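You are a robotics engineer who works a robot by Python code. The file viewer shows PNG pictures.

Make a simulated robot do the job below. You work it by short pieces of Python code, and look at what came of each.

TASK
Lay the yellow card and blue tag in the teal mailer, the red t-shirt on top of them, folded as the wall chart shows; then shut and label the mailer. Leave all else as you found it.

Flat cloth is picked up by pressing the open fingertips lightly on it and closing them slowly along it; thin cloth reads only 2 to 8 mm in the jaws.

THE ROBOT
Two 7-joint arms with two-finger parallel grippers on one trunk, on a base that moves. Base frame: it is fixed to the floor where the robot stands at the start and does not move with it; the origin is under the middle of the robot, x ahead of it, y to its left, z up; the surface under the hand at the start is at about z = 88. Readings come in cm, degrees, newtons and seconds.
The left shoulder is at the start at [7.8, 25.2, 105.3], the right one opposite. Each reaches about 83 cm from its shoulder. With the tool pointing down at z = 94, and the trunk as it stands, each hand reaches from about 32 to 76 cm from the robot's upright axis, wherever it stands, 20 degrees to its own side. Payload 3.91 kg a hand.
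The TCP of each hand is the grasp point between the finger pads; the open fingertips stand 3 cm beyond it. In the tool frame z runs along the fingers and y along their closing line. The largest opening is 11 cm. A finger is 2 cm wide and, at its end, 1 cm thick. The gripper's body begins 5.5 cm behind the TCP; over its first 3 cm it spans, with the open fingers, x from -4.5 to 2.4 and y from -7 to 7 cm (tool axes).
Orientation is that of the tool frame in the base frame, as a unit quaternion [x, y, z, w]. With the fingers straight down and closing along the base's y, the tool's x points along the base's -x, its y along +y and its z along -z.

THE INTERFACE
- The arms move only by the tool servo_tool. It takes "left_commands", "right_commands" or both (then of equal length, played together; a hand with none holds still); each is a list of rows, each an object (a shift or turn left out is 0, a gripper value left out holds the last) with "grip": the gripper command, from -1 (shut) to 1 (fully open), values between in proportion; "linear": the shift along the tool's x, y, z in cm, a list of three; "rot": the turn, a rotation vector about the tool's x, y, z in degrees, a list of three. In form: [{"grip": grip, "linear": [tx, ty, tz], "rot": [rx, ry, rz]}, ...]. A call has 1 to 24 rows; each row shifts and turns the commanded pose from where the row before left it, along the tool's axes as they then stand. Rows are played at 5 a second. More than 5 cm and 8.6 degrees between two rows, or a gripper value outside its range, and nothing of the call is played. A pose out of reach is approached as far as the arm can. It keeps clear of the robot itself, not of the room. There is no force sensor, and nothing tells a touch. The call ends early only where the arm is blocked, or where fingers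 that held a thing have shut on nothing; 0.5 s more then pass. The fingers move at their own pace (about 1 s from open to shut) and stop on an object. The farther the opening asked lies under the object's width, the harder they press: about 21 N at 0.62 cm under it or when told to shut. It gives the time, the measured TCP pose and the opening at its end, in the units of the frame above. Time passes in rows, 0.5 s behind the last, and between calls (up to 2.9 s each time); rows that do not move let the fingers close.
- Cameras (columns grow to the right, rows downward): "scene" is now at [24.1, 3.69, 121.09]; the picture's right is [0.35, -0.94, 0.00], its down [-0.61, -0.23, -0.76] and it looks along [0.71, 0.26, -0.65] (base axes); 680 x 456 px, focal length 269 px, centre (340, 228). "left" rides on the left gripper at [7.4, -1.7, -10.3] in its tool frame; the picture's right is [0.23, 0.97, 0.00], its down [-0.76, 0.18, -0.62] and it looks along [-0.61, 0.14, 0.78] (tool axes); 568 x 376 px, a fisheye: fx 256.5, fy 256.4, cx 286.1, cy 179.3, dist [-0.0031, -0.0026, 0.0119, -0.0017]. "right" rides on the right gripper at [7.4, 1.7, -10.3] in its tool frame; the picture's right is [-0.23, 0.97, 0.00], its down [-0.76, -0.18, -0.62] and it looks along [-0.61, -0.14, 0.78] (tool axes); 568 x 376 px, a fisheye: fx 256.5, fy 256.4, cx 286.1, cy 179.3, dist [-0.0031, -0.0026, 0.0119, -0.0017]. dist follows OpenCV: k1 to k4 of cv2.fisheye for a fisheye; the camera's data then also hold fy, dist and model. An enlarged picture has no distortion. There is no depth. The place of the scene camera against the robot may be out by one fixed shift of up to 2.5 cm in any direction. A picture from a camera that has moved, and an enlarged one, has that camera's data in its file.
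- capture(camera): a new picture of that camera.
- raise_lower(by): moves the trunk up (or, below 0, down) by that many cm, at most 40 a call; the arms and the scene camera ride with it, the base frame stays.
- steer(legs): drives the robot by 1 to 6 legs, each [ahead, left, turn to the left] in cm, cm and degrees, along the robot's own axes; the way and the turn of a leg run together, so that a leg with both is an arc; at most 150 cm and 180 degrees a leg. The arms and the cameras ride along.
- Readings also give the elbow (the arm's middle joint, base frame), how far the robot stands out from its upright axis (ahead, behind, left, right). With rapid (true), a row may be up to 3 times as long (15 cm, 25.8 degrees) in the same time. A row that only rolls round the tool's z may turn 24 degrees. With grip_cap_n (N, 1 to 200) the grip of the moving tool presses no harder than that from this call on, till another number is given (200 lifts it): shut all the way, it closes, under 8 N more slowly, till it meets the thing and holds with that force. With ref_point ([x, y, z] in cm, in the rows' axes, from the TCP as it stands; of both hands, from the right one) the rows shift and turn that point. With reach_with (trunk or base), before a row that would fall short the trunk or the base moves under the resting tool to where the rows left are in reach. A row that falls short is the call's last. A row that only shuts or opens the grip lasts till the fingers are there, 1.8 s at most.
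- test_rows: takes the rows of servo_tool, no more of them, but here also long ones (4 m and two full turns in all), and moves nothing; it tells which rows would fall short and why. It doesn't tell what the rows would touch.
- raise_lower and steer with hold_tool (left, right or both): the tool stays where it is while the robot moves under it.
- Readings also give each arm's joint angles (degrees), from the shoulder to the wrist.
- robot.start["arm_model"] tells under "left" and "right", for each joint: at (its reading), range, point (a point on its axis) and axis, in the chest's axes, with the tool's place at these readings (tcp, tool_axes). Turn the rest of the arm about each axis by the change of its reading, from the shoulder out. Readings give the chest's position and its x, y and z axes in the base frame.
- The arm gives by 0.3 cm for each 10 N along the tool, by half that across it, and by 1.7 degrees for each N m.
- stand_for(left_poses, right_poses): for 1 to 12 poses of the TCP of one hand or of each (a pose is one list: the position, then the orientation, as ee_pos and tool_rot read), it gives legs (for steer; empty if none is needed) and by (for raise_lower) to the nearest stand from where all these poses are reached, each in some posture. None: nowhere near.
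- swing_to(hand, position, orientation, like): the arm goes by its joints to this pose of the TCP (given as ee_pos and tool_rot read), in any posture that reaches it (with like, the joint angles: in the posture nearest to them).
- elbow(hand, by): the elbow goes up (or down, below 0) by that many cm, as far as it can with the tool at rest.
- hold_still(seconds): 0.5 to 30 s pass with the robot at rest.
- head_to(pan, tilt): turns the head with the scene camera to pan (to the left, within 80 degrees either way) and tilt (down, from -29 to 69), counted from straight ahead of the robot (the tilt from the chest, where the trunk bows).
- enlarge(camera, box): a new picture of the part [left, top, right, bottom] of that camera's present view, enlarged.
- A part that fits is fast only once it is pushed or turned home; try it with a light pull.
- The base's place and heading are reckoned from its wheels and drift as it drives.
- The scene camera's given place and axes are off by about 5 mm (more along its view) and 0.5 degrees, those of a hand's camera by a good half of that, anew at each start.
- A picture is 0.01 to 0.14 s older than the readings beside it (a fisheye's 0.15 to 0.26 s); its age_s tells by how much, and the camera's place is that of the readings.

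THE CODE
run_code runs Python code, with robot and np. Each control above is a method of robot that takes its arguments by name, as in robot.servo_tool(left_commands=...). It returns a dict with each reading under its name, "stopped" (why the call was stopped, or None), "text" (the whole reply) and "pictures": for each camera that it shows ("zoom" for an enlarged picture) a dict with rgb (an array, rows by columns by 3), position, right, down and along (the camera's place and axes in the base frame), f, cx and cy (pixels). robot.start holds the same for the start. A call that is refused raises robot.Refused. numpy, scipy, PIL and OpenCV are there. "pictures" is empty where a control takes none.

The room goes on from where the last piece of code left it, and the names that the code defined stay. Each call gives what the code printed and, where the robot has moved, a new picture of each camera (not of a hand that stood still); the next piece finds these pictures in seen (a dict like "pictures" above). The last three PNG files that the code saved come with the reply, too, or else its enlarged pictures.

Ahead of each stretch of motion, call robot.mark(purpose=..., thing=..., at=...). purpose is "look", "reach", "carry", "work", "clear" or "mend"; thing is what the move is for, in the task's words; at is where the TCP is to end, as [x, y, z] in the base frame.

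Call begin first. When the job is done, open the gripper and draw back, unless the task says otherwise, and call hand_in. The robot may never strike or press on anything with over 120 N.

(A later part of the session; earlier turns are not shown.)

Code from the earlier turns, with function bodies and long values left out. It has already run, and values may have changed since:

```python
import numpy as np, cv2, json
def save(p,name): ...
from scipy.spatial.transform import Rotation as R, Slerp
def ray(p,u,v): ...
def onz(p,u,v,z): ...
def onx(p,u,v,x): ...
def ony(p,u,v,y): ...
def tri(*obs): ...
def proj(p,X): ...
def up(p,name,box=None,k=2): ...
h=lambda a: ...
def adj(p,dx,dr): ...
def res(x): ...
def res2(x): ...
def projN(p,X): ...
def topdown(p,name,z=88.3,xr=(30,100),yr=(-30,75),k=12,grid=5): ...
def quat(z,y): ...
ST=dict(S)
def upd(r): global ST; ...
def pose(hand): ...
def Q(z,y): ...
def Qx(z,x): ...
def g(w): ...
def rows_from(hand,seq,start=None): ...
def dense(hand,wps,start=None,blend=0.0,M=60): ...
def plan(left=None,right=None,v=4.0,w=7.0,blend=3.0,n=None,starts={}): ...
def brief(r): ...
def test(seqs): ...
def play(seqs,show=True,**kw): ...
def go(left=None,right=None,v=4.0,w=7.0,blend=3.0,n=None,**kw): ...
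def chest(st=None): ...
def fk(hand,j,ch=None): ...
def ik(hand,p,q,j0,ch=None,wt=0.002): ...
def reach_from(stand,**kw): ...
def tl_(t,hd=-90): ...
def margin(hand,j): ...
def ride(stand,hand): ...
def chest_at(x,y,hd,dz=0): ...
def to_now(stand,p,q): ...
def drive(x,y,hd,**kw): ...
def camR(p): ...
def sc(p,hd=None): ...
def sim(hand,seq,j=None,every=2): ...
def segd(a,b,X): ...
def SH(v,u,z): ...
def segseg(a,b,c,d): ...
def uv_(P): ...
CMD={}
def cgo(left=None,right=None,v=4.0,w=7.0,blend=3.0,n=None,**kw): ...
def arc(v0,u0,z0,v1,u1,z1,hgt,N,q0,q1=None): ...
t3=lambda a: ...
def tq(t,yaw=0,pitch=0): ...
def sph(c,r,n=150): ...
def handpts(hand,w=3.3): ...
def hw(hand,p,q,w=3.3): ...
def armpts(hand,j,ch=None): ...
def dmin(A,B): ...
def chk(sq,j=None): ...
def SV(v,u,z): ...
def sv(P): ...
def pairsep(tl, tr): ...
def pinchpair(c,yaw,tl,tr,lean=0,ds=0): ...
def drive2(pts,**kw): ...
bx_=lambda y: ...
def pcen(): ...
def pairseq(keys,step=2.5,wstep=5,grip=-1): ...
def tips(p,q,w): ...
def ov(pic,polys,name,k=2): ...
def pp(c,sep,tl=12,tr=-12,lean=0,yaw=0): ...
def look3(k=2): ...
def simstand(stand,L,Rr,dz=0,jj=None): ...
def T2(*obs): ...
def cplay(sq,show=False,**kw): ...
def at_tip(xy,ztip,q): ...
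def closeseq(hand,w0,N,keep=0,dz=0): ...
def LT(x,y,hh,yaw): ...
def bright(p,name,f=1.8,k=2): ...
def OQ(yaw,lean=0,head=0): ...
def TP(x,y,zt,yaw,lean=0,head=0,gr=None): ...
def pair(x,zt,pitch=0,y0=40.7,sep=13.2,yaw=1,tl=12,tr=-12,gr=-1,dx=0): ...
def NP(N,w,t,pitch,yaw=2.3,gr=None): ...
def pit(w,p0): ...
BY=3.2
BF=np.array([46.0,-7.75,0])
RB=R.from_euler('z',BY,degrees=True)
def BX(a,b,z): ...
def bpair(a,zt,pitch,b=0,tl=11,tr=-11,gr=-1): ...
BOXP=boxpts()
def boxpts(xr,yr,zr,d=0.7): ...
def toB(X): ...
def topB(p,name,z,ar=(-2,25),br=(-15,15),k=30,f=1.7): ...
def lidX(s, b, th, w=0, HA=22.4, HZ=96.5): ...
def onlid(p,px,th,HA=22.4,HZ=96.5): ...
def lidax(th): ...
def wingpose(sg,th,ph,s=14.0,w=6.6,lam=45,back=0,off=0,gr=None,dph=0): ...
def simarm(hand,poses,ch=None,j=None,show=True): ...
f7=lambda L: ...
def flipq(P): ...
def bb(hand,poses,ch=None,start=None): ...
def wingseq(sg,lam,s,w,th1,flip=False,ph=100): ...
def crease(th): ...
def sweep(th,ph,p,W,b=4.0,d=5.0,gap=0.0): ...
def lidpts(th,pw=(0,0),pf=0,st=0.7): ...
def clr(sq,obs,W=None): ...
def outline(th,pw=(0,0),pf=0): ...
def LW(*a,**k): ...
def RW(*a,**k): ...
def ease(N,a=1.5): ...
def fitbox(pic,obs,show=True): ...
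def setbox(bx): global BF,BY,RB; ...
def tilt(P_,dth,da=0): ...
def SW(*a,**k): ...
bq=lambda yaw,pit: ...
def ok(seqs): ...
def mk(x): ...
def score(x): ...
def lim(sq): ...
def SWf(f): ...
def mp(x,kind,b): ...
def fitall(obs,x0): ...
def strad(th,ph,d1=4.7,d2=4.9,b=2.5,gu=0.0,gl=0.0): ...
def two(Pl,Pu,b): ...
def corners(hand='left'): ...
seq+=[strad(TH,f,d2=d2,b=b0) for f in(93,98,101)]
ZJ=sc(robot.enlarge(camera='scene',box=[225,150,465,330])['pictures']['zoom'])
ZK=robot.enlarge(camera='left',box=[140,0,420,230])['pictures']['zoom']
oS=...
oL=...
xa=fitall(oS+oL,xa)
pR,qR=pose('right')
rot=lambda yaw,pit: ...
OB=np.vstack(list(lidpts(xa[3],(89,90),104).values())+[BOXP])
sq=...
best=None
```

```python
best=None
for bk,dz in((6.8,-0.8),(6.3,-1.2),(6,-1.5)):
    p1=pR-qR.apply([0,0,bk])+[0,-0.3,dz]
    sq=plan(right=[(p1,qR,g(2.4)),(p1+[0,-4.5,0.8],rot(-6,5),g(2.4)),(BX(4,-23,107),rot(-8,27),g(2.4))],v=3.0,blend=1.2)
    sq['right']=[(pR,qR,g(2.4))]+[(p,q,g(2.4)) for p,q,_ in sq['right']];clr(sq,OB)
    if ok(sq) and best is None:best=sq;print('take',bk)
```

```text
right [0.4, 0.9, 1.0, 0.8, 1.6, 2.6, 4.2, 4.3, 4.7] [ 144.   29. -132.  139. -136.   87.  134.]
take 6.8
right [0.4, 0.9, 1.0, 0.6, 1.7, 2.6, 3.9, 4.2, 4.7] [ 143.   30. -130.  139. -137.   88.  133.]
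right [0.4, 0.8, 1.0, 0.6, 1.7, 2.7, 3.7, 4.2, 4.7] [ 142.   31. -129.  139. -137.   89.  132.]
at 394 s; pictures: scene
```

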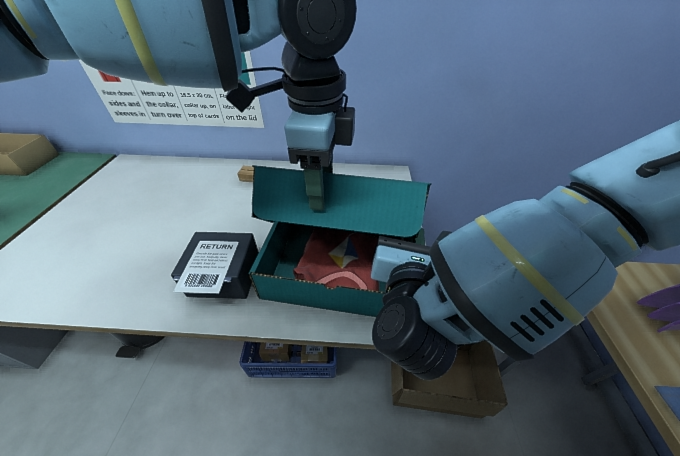

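```python
lim(best)
robot.mark(purpose='clear',thing='side flap of the teal mailer',at=[float(x) for x in best['right'][-1][0]])
r=cplay(best,show=True)
ZJ=sc(robot.enlarge(camera='scene',box=[225,150,465,330])['pictures']['zoom']);bright(ZJ,'zj.png',1.7)
ZK=robot.enlarge(camera='left',box=[140,0,420,230])['pictures']['zoom'];bright(ZK,'zk.png',2.0);print(corners())
PR=robot.capture(camera='right')['pictures']['right'];bright(PR,'r.png',1.5)
```

```text
right at [ 49.77 -28.79 107.  ] err [-0.08 -0.03  0.  ] 0.3 w 2.4 |
t 396.6 stopped None
  left [54.61, -3.71, 112.49] [0.719, 0.695, 0.018, 0.018] w 6.31 elb [37.0, 22.31, 131.59] j [132.6, 17.9, -101.8, 85.0, 109.3, -86.1, -29.3]
  right [49.77, -28.79, 107.0] [0.868, -0.118, 0.48, 0.05] w 2.4 elb [35.3, -50.7, 134.31] j [142.9, 30.7, -129.6, 139.0, -136.9, 88.1, 132.1]
  base [3.11, -11.5, 2.3] chest [5.89, -11.46, 120.34]
[array([  4.44,   2.22, 109.33]), array([ 10.74,   2.33, 109.65])]
at 397 s; pictures: scene, right, zj.png, zk.png, r.png
```

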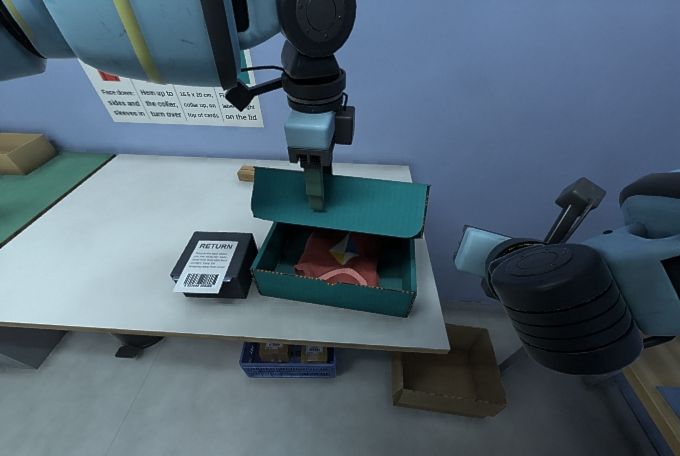

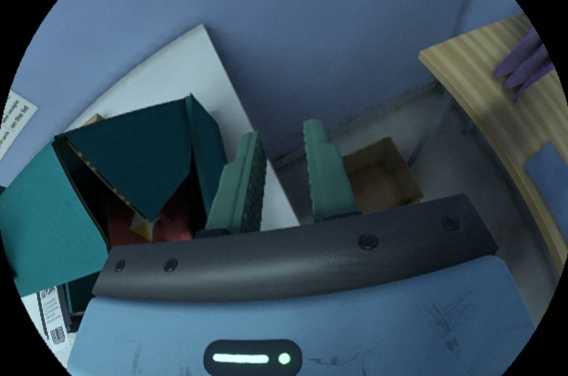

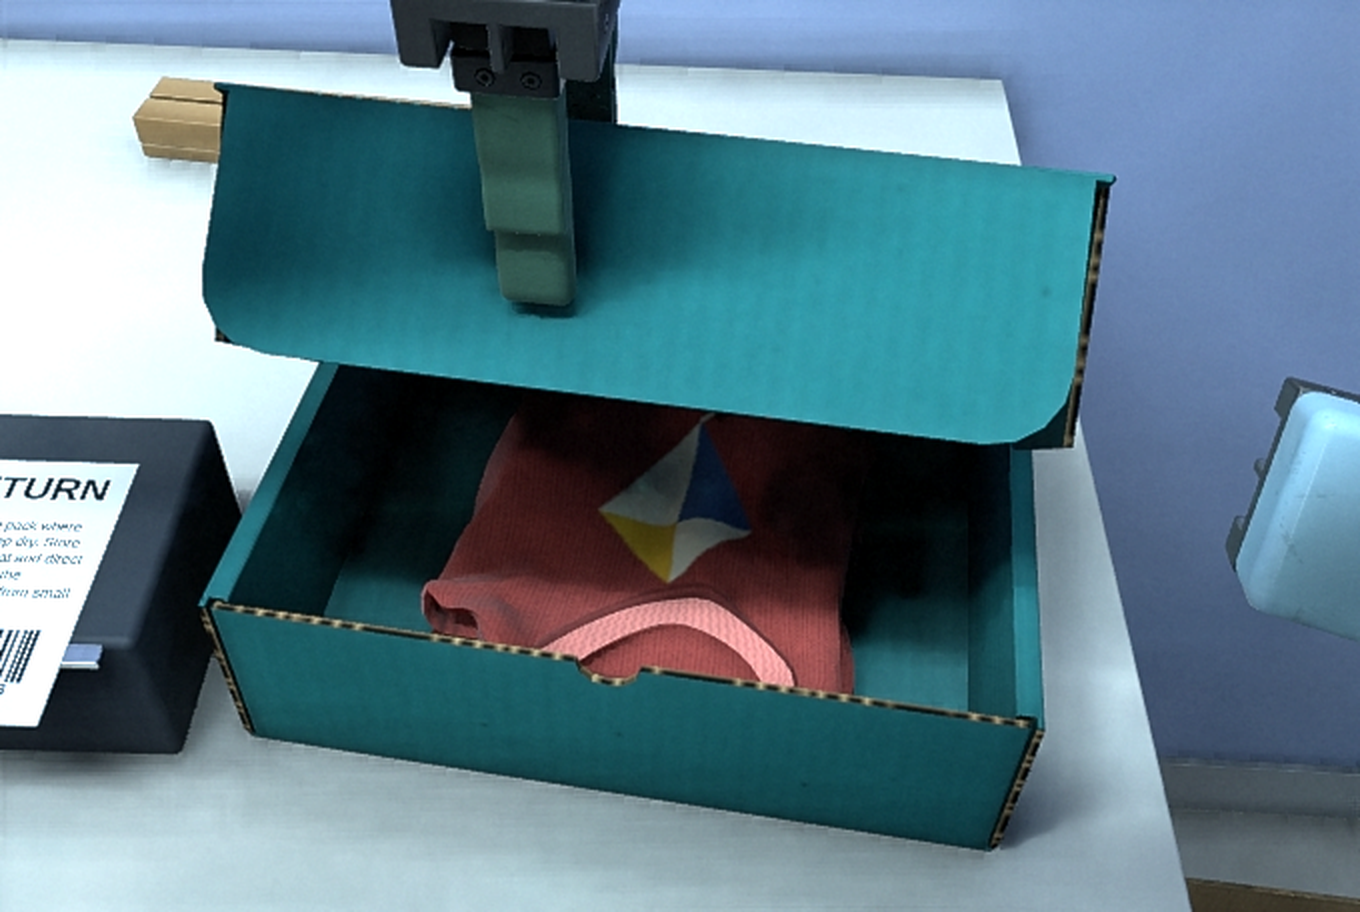

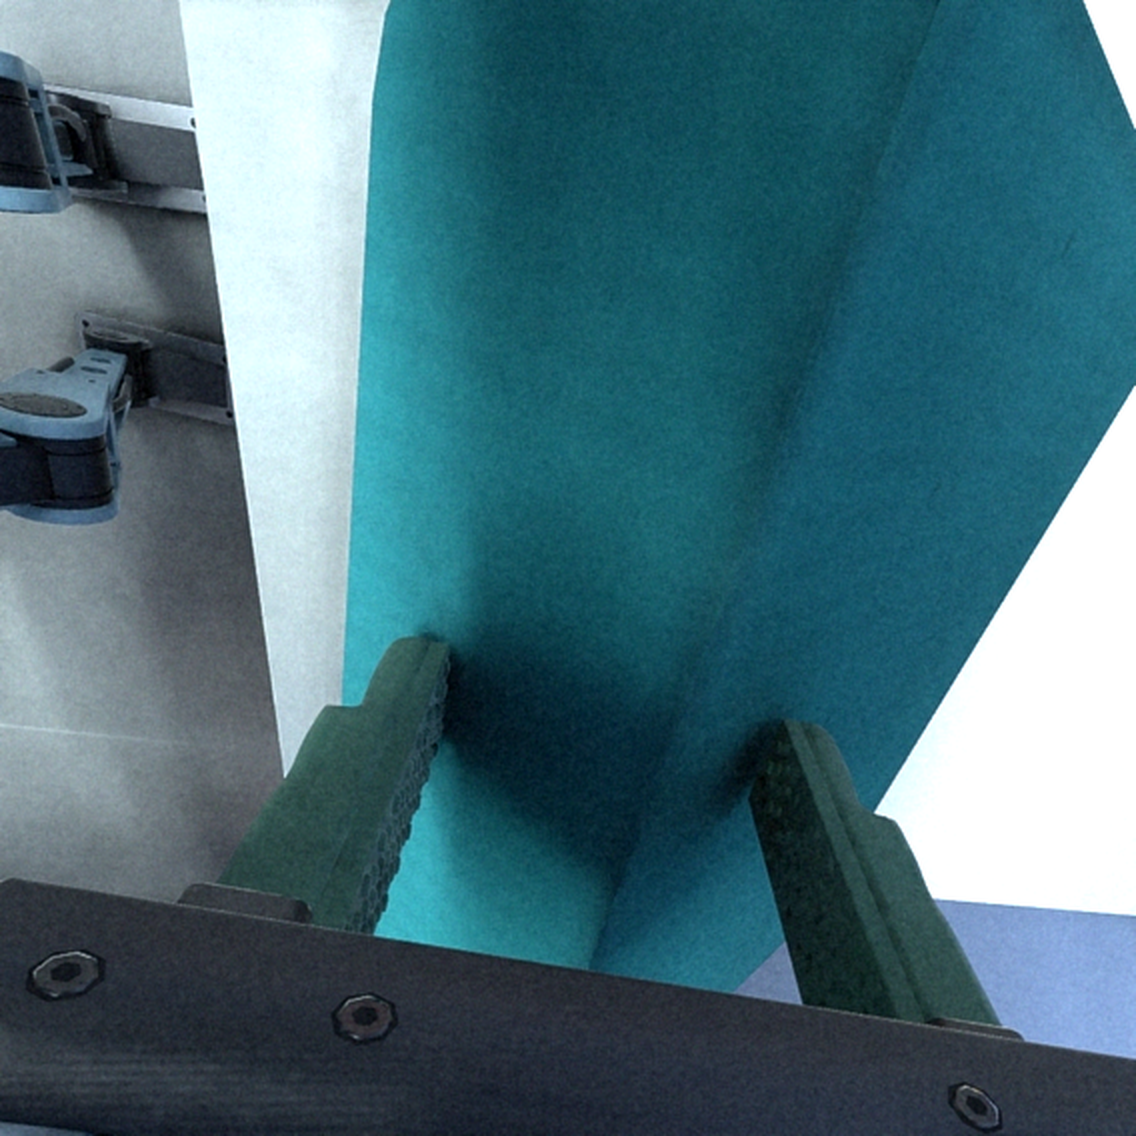

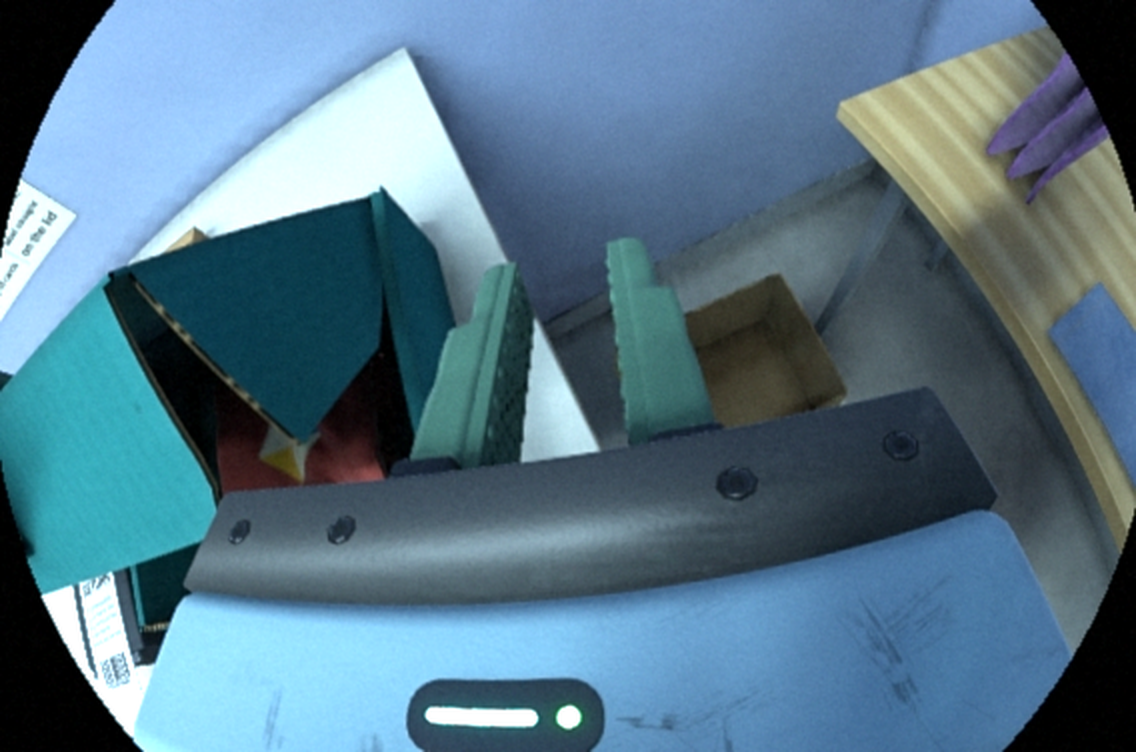

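```python
oS=[(ZJ,(216,605),'top',13.92),(ZJ,(252,734),'bot',14.28),(ZJ,(1031,723),'top',-13.85),(ZJ,(993,850),'bot',-14.1),(ZJ,(215,85),'cr',13.15),(ZJ,(1116,178),'cr',-13.15),(ZJ,(300,358),'edge',None),(ZJ,(960,442),'edge',None)]
oL=[(ZK,(370,150),'edge',None),(ZK,(343,690),'edge',None),(ZK,(1130,395),'rear',None),(ZK,(890,790),'rear',None),(ZK,(935,10),'cr',None),(ZK,(595,965),'cr',None)]
xs=fitall(oS,xa);xa=fitall(oS+oL,xa);setbox(xa[:3]);print(corners(),crease(xa[3]))
ZR=robot.enlarge(camera='right',box=[0,80,240,320])['pictures']['zoom']
O=outline(xa[3],(90,90),xa[4]);ZRb=dict(ZR);ZRb['rgb']=np.clip(ZR['rgb']*1.8,0,255).astype(np.uint8);ov(ZRb,O,'r.png');ov(ZJ,O,'s.png');ov(ZK,O+tips(*pose('left'),ST['left_grip_width']),'l.png')
```

```text
fit [47.84 -5.71 -2.78 46.7  94.76] res [0.05 0.04 0.02 0.04 0.03 0.06 0.03 0.03]
fit [47.87 -5.69 -2.98 46.86 89.21] res [0.09 0.07 0.02 0.05 0.12 0.09 0.07 0.08 0.03 0.03 0.08 0.11 0.17 0.19]
[array([  3.63,   2.27, 109.33]), array([  9.93,   2.39, 109.65])] [  7.25 112.66]
at 397 s; pictures: r.png, s.png, l.png
```

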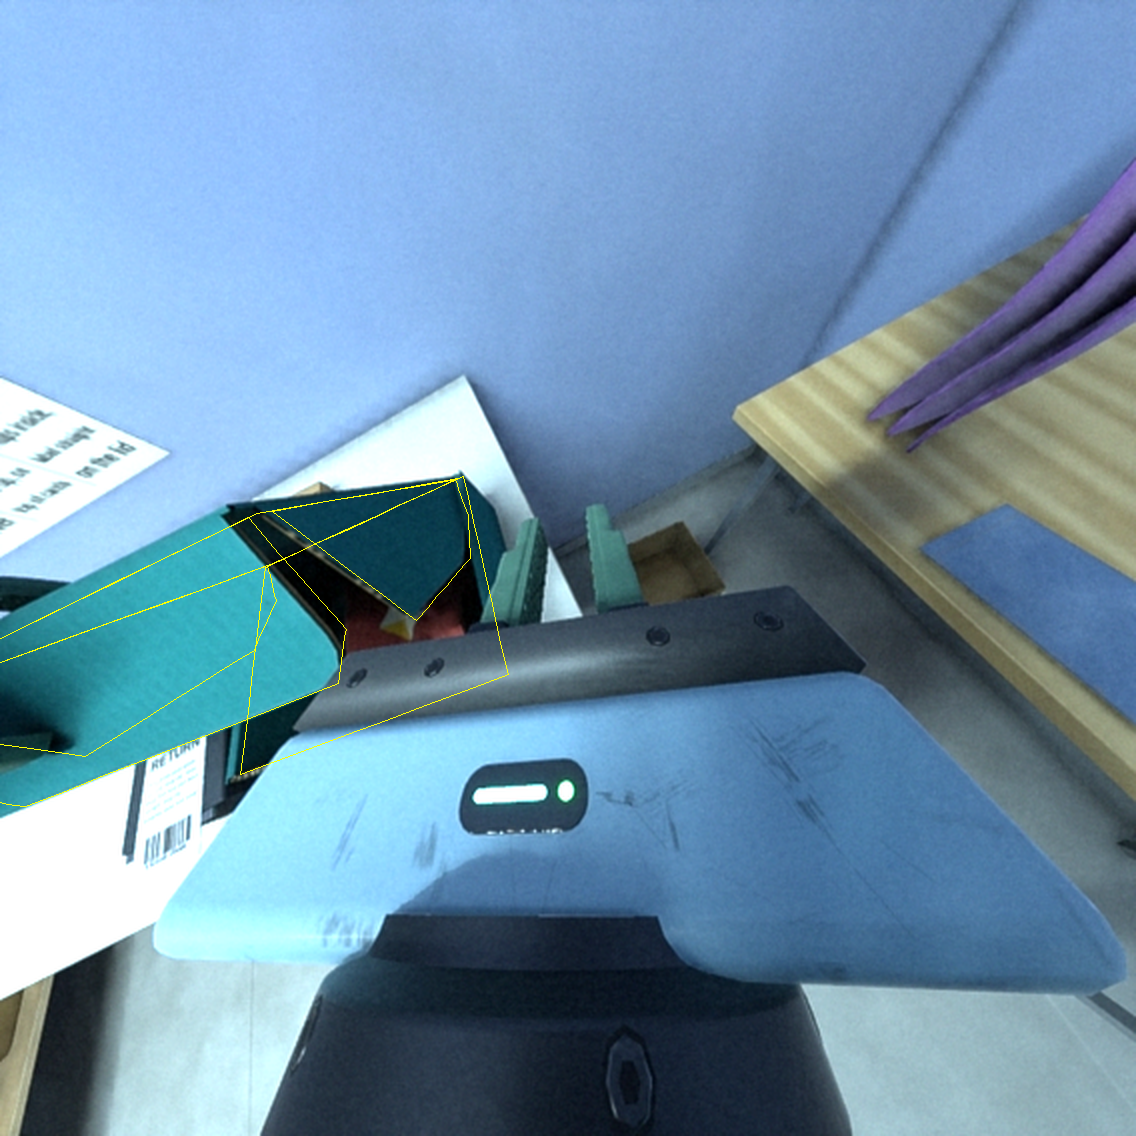

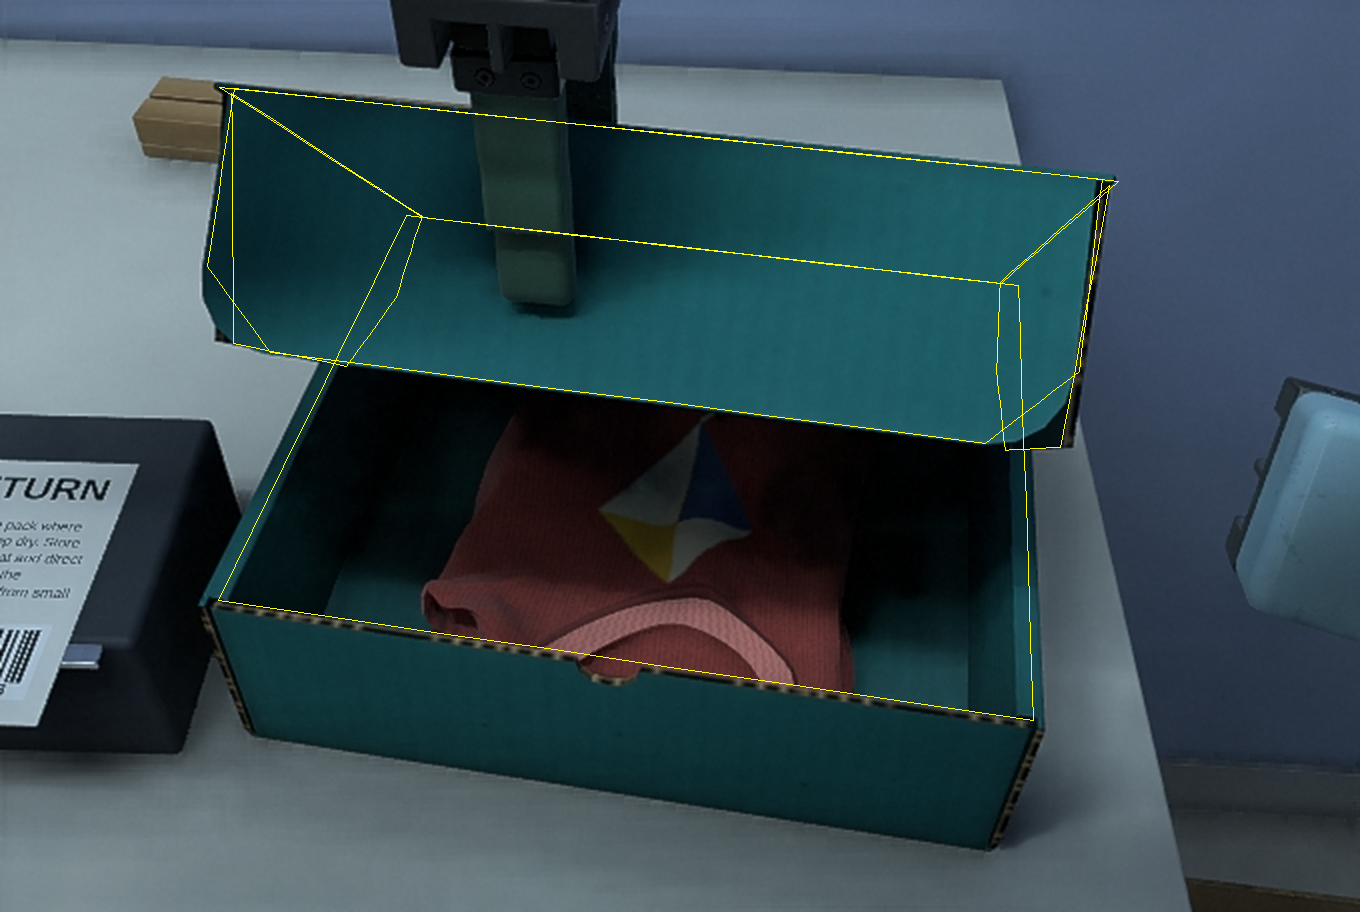

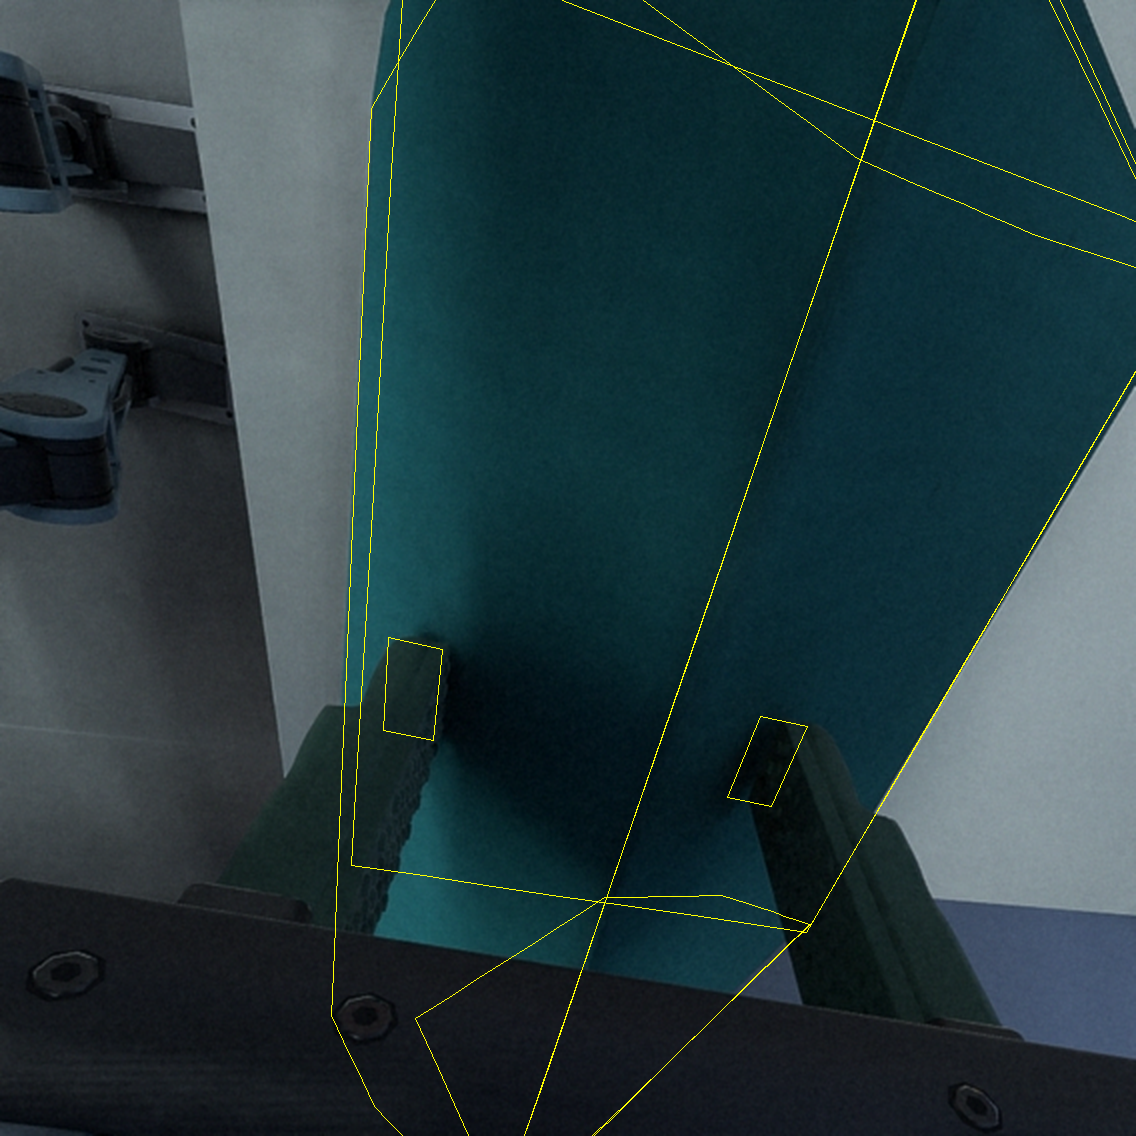

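```python
K=dict(d1=4.03,d2=4.92,b=2.33,gu=-0.22,gl=-0.14)
p_,q_,g_=strad(46.86,89.2,**K);print(toB(p_),toB(CMD['left'][0]),(g_+1)*5.5,np.degrees((q_.inv()*CMD['left'][1]).magnitude()))
seq=[strad(t,f,**K) for t,f in((46.2,92),(44.5,98),(42,104),(39,109),(36,112),(33.3,112),(32,112))]
for s_ in seq:print(toB(s_[0]),round((s_[2]+1)*5.5,2))
sq={'left':seq};lim(sq)
robot.mark(purpose='work',thing='front flap of the teal mailer',at=[float(x) for x in seq[-1][0]])
if ok(sq):
    r=cplay(sq,show=True)
    ZJ=sc(robot.enlarge(camera='scene',box=[225,170,465,330])['pictures']['zoom']);bright(ZJ,'zj.png',1.7)
    ZK=robot.enlarge(camera='left',box=[140,0,420,230])['pictures']['zoom'];bright(ZK,'zk.png',2.0);print(corners())
    PR=robot.capture(camera='right')['pictures']['right'];bright(PR,'r.png',1.5)
```

```text
[  6.63   2.33 112.49] [  6.72   2.32 112.46] 6.313970924431632 1.06511539011959
[  6.45   2.33 112.21] 6.16
[  6.     2.33 111.54] 5.81
[  5.39   2.33 110.63] 5.45
[  4.71   2.33 109.58] 5.14
[  4.09   2.33 108.55] 4.95
[  3.54   2.33 107.68] 4.95
[  3.29   2.33 107.25] 4.95
 left at [ 51.21  -3.5  107.3 ] err [-0.07  0.03  0.05] 0.2 w 4.95 |
t 398.8 stopped None
  left [51.21, -3.5, 107.3] [0.696, 0.663, 0.189, 0.201] w 4.95 elb [35.29, 25.91, 132.69] j [135.4, 24.2, -111.5, 117.6, 72.8, -69.0, 3.3]
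  right [49.85, -28.79, 106.94] [0.868, -0.118, 0.48, 0.05] w 2.4 elb [35.3, -50.5, 134.38] j [142.1, 30.4, -130.1, 138.6, -137.5, 88.0, 132.5]
  base [3.11, -11.5, 2.3] chest [5.8, -11.44, 120.62]
[array([  2.71,   2.34, 103.44]), array([  6.91,   2.36, 106.07])]
at 399 s; pictures: scene, left, zj.png, zk.png, r.png
```

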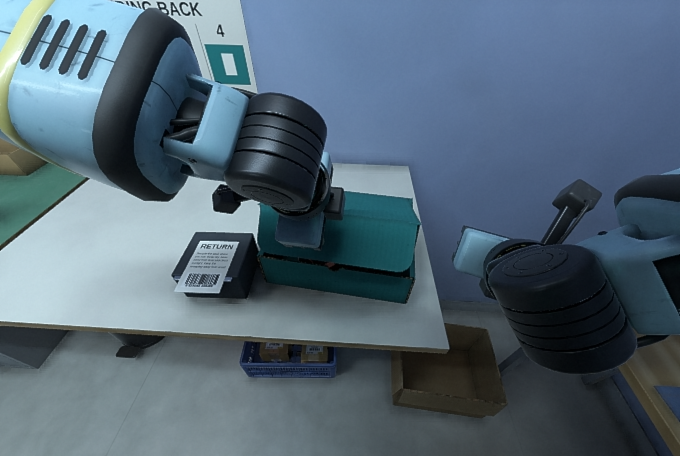

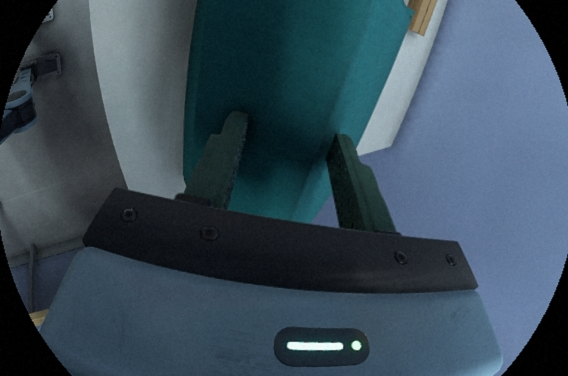

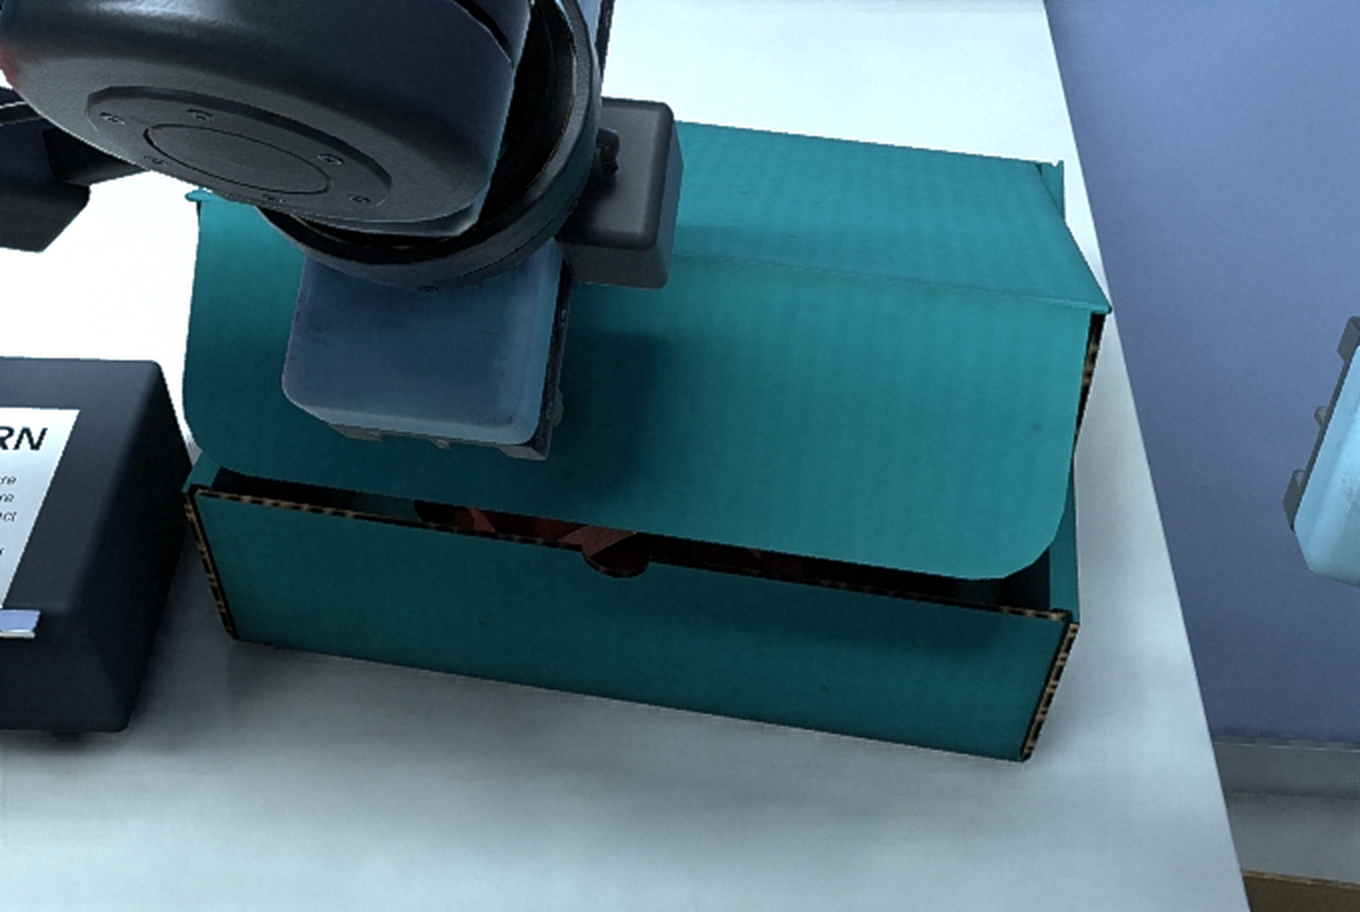

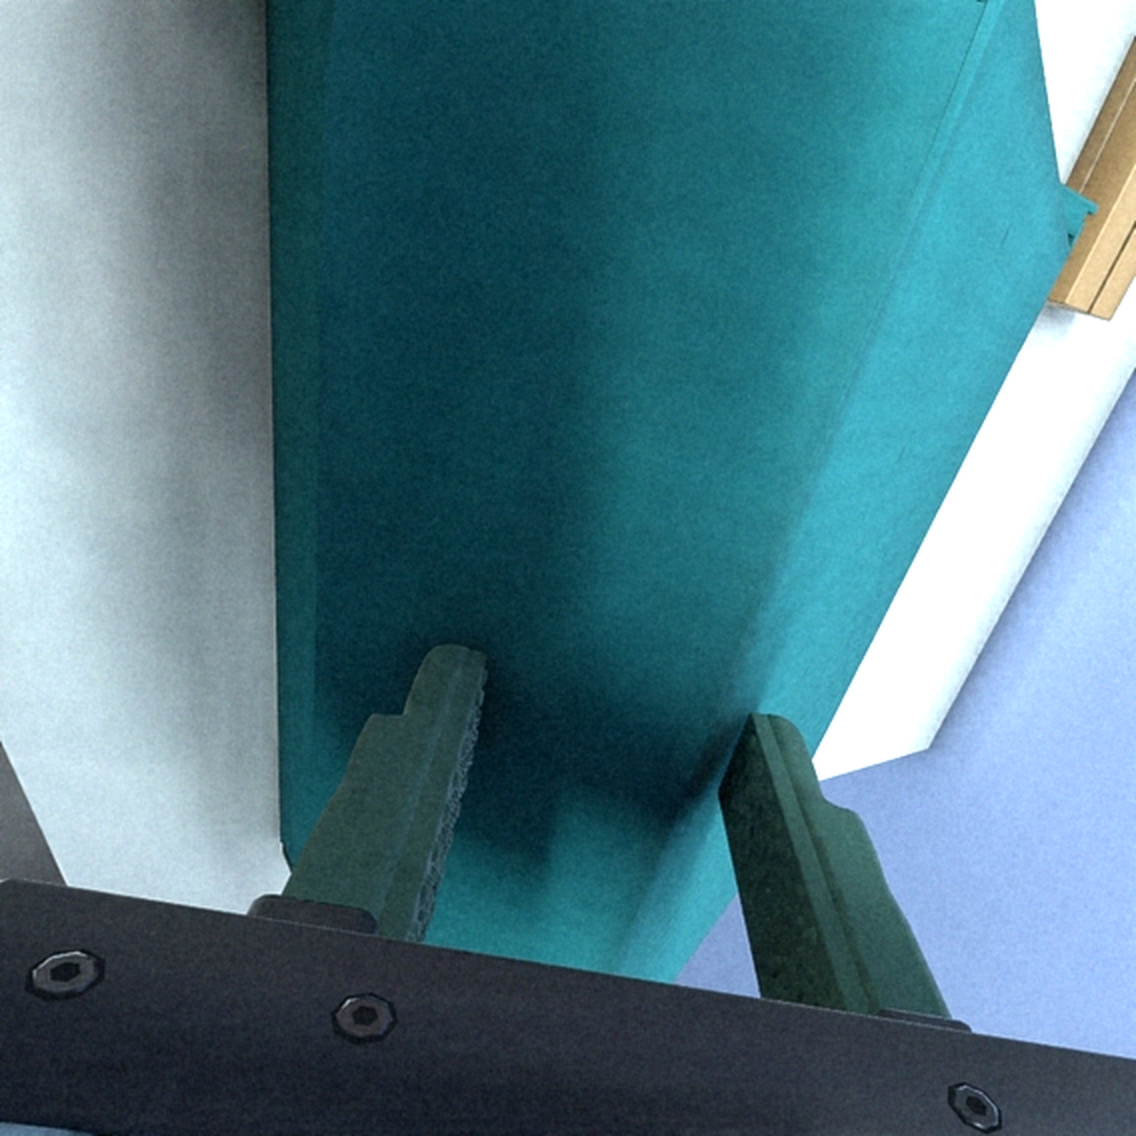

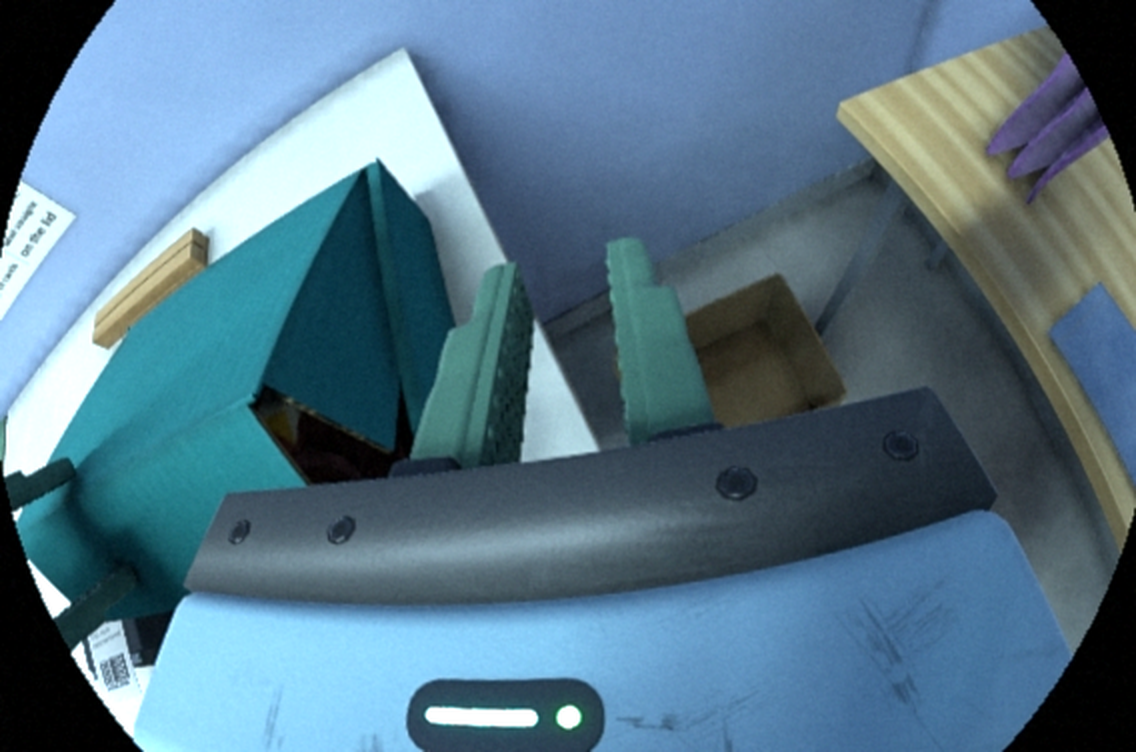

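```python
oS=[(ZJ,(197,489),'top',13.92),(ZJ,(234,640),'bot',14.28),(ZJ,(1067,616),'top',-13.85),(ZJ,(1026,761),'bot',-14.1),(ZJ,(186,195),'cr',13.15),(ZJ,(1111,309),'cr',-13.15),(ZJ,(300,482),'edge',None),(ZJ,(950,577),'edge',None),(ZJ,(1061,161),'rear',-14.2)]
oL=[(ZK,(322,100),'edge',None),(ZK,(314,690),'edge',None),(ZK,(1098,209),'rear',14.2),(ZK,(860,692),'rear',None),(ZK,(268,100),'bot',None),(ZK,(280,800),'bot',None),(ZK,(985,40),'cr',None)]
xs=fitall(oS,xa);xa=fitall(oS+oL,xs);setbox(xa[:3]);print(corners(),crease(xa[3]))
O=outline(xa[3],(90,90),xa[4]);PRb=dict(PR);PRb['rgb']=np.clip(PR['rgb']*1.5,0,255).astype(np.uint8);ov(PRb,O,'r.png');ov(ZJ,O,'s.png')
print('centre now',BX(11.2,0,0),'was',np.array([46,-7.75,0])+R.from_euler('z',3.2,degrees=True).apply([11.2,0,0]))
```

```text
fit [50.8  -5.79 -3.06 27.41 70.6 ] res [0.08 0.1  0.04 0.08 0.06 0.09 0.04 0.04 0.07]
fit [50.89 -5.75 -3.35 27.37 73.94] res [0.06 0.23 0.09 0.13 0.1  0.06 0.11 0.11 0.1  0.08 0.01 0.29 0.34 0.08
 0.14 0.24]
[array([ -0.32,   2.24, 103.44]), array([  3.88,   2.29, 106.07])] [  2.73 106.68]
centre now [62.07 -6.4   0.  ] was [57.18 -7.12  0.  ]
at 399 s; pictures: r.png, s.png
```

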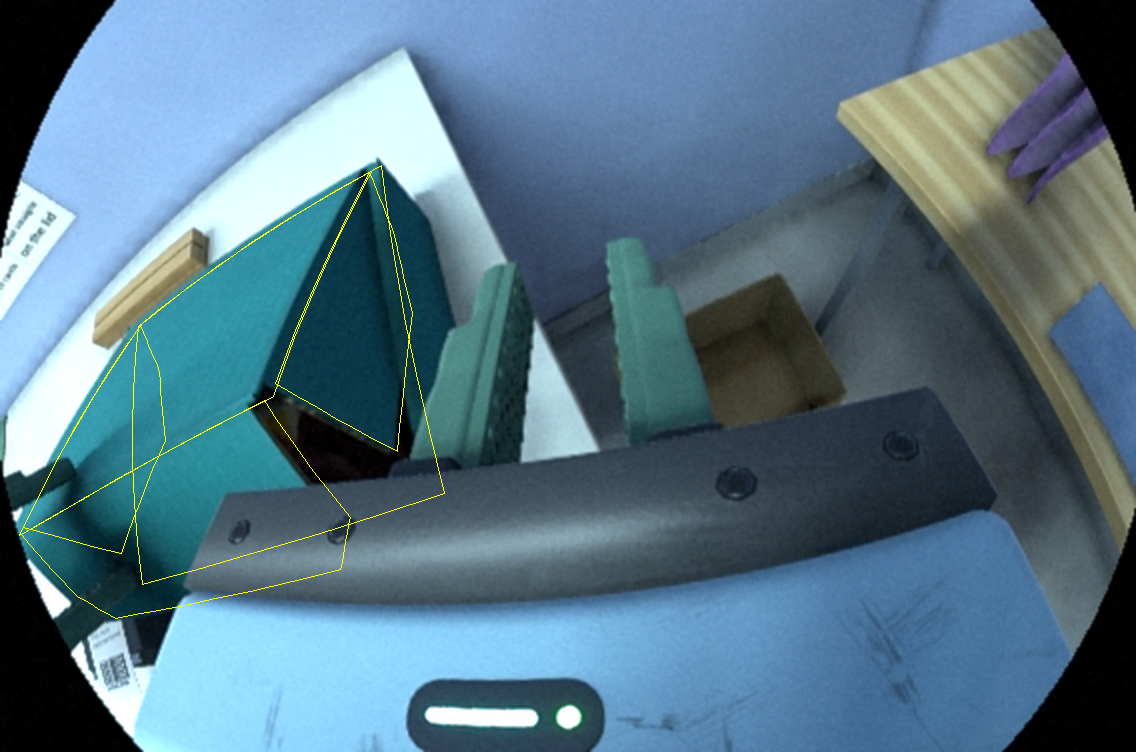

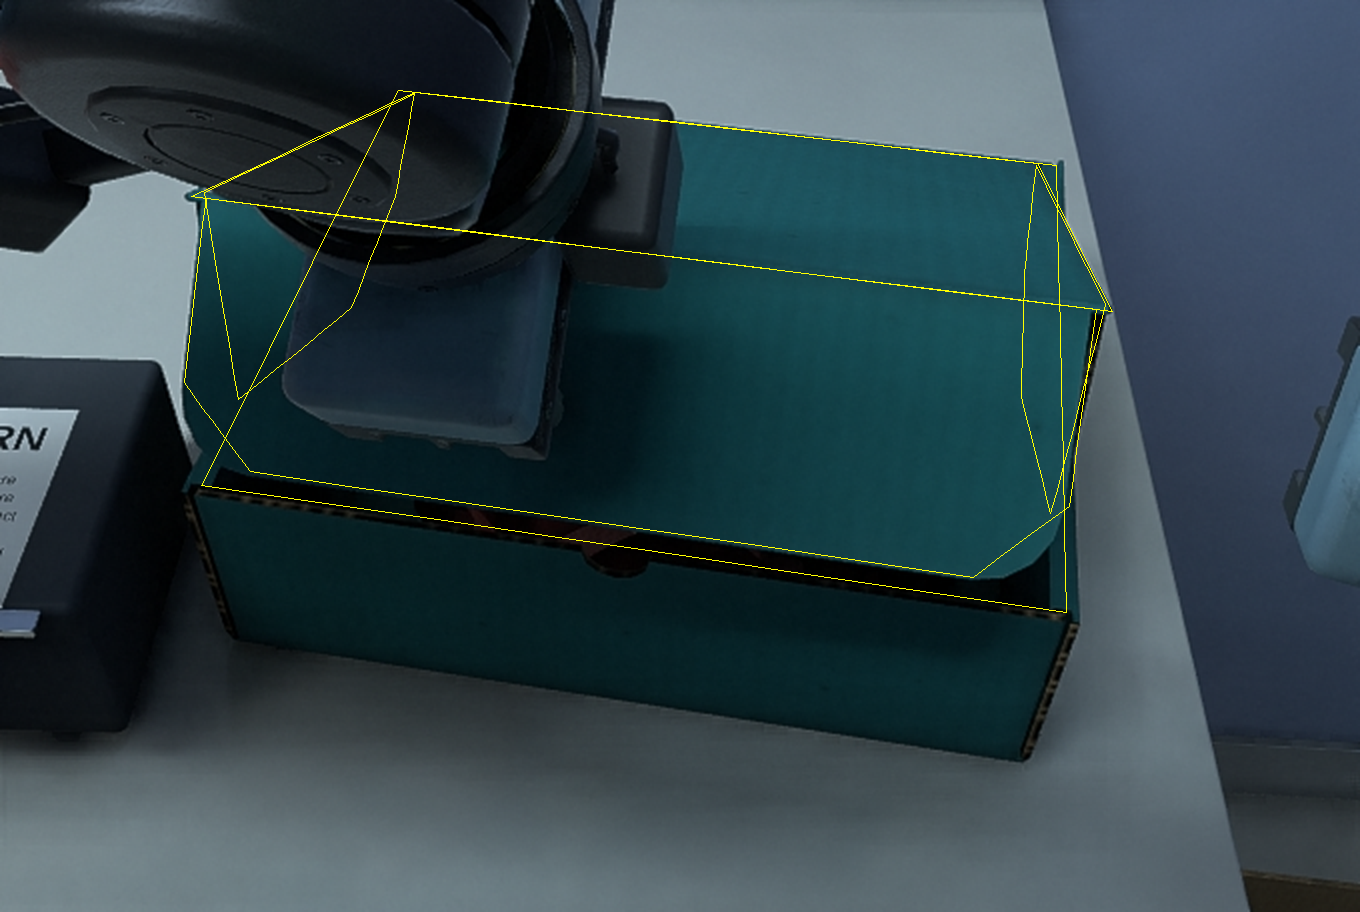

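```python
TH,PH=27.4,73.0
def RQ(pit,lean=0,yaw=0): return R.from_euler('z',BY+yaw,degrees=True)*R.from_euler('y',-pit,degrees=True)*R.from_euler('x',lean,degrees=True)*tq(0,-90,0)
def back(a,ztip,pit=14,lean=8,b=0.5,yaw=0,W=9):
    """right fingers behind the rear wall; a = where the fingers' near side crosses the wall-top height"""
    q=RQ(pit,lean,yaw);pr=np.radians(pit)
    at=a+1/np.cos(pr)+(96.6-ztip)*np.tan(pr)
    return (BX(at,b,ztip)-q.apply([0,0,3]),q,g(W))
print(RQ(14,8).as_matrix().round(2))
pR,qR=pose('right');pL,qL=pose('left')
OB=np.vstack(list(lidpts(TH,(89,89),PH).values())+[RB.apply(np.array([[a,b,96.5] for a in np.linspace(0,22.6,24) for b in(-14.3,-13.3,13.3,14.3)]))+BF])
BFs=BF.copy()
for dx,dy in((6,0),(8,0),(8,3),(10,0),(10,3)):
    ch=chest_at(3.11+dx,-11.5+dy,2.3);D=np.array([dx,dy,0])
    Rs=[(pR+D,qR),(BX(18,-14,112),RQ(35,8,-5)),back(24,101),back(23.8,93.5),back(22.6-3,93.5)]
    Ls=[(pL,qL)]*5
    sh3=RB.apply([-3,0,0])
    Ls+=[(strad(16,108)[0]+sh3,strad(16,108)[1]),(BX(-4.0,2.3,97),tq(0,BY,35))];Rs+=[Rs[-1]]*2
    t=bb(['left','right'],[Ls,Rs],ch)
    J={k:np.array(ST[k+'_joint angles']) for k in('left','right')};o=[]
    for a,b in zip(Ls,Rs):
        H={}
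        for k,x_ in(('left',a),('right',b)):
            J[k],e=ik(k,np.array(x_[0]),x_[1],J[k],ch,wt=0.01);H[k]=np.vstack([armpts(k,J[k],ch),hw(k,np.array(x_[0]),x_[1],7)])
        o.append((round(float(dmin(H['left'],H['right'])),1),round(float(dmin(H['right'],OB)),1)))
    print(dx,dy,t[:230],o,J['right'].round(),J['left'].round())
```

```text
[[ 0.97 -0.02  0.25]
 [-0.06 -0.99  0.12]
 [ 0.24 -0.14 -0.96]]
6 0 every row is in reach [(11.4, 2.2), (8.3, 9.9), (6.4, 3.6), (4.7, 1.3), (4.0, 0.1), (7.3, 0.1), (10.9, 0.1)] [ 111.    1. -104.   56.  -90.   66.   62.] [ 124.   20. -119.  136.   49.  -79.   31.]
8 0 every row is in reach [(11.4, 1.4), (8.3, 9.9), (7.4, 3.6), (6.0, 1.3), (4.8, 0.1), (8.2, 0.1), (11.7, 0.1)] [ 112.    3. -105.   64.  -91.   65.   67.] [ 124.   18. -120.  139.   48.  -81.   35.]
8 3 every row is in reach [(8.6, 0.2), (8.3, 9.9), (7.5, 3.6), (6.1, 1.3), (4.8, 0.1), (8.3, 0.1), (11.8, 0.1)] [ 114.    8. -107.   69.  -90.   63.   67.] [ 125.   12. -118.  136.   51.  -81.   37.]
10 0 every row is in reach [(11.6, 1.2), (8.3, 9.9), (8.2, 3.6), (6.9, 1.3), (5.5, 0.1), (8.9, 0.1), (12.5, 0.1)] [ 114.    5. -107.   71.  -92.   64.   72.] [ 125.   16. -120.  142.   48.  -83.   39.]
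10 3 every row is in reach [(8.6, 0.3), (8.3, 9.9), (8.3, 3.6), (7.0, 1.3), (5.5, 0.1), (9.0, 0.1), (12.5, 0.1)] [ 115.   10. -108.   75.  -91.   62.   72.] [ 125.   10. -118.  139.   52.  -83.   41.]
at 399 s; pictures: scene
```

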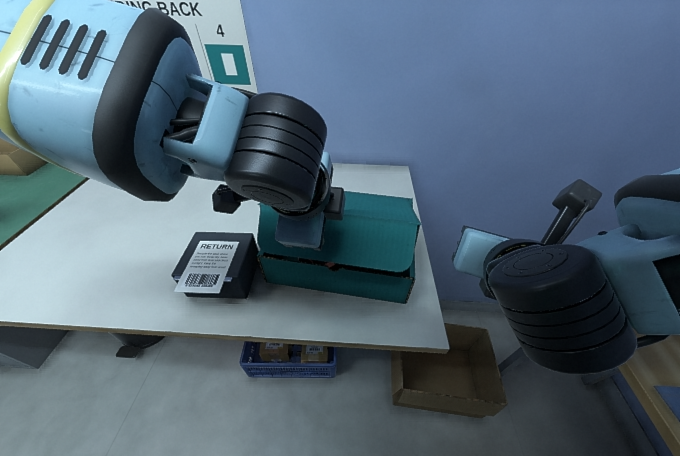

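```python
for lean,pit,b in((8,14,0.5),(15,14,0),(20,14,-0.5),(20,8,-0.5),(15,6,0)):
    Rs=[(BX(14,-19,111),RQ(40,8,-5)),back(24,102,pit,lean,b),back(23.8,93,pit,lean,b),back(22.6-3,93,pit,lean,b)]
    Ls=[(pL,qL)]*4
    Ls+=[(strad(16,108)[0]+sh3,strad(16,108)[1]),(BX(-4.0,2.3,97),tq(0,BY,35))];Rs+=[Rs[-1]]*2
    t=bb(['left','right'],[Ls,Rs])
    J={k:np.array(ST[k+'_joint angles']) for k in('left','right')};o=[]
    for a,b_ in zip(Ls,Rs):
        H={}
        for k,x_ in(('left',a),('right',b_)):
            J[k],e=ik(k,np.array(x_[0]),x_[1],J[k],wt=0.01);H[k]=np.vstack([armpts(k,J[k]),hw(k,np.array(x_[0]),x_[1],7)])
        o.append((round(float(dmin(H['left'],H['right'])),1),round(float(dmin(H['right'],OB)),1),int(J['right'][3])))
    print(lean,pit,b,t[:230],o)
```

```text
8 14 0.5 right hand would fall short: row 2, 3, 4, 5, 6 (row 2: the arm is stretched; short by 1.9 cm and 2.0 degrees; the last pose is in reach with the trunk moved by -5.0 cm; with reach_with the robot looks for a place from which the ro [(10.6, 7.5, 103), (2.5, 4.4, 13), (1.6, 1.1, 10), (0.3, 0.1, 10), (2.6, 0.1, 10), (5.6, 0.1, 10)]
15 14 0 right hand would fall short: row 2, 3 (row 2: the arm is stretched; short by 0.7 cm and 1.0 degrees; another posture of the arm reaches the last pose; with reach_with the robot looks for a place from which the rows are in reach) [(10.6, 7.5, 103), (4.9, 3.9, 17), (3.6, 0.4, 10), (3.4, 0.1, 28), (6.0, 0.1, 28), (9.1, 0.1, 28)]
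20 14 -0.5 right hand would fall short: row 3 (row 3: the arm is stretched; short by 7.7 cm and 0.0 degrees; another posture of the arm reaches the last pose; with reach_with the robot looks for a place from which the rows are in reach) [(10.6, 7.5, 103), (6.8, 3.7, 23), (5.2, 0.3, 11), (5.8, 0.1, 35), (7.9, 0.1, 36), (10.7, 0.1, 36)]
20 8 -0.5 right hand would fall short: row 2, 3 (row 2: the arm is stretched; short by 2.1 cm and 4.0 degrees; another posture of the arm reaches the last pose; with reach_with the robot looks for a place from which the rows are in reach) [(10.6, 7.5, 103), (6.7, 3.9, 13), (5.6, 0.3, 10), (4.7, 0.1, 13), (7.1, 0.1, 15), (9.8, 0.1, 15)]
15 6 0 right hand would fall short: row 2, 3, 4, 5, 6 (row 2: the arm is stretched; short by 3.5 cm and 6.0 degrees; the last pose is in reach with the trunk moved by -5.0 cm; with reach_with the robot looks for a place from which the ro [(10.6, 7.5, 103), (5.5, 4.3, 12), (4.1, 1.1, 10), (3.0, 0.2, 10), (5.4, 0.2, 10), (8.1, 0.2, 10)]
at 399 s; pictures: scene
```

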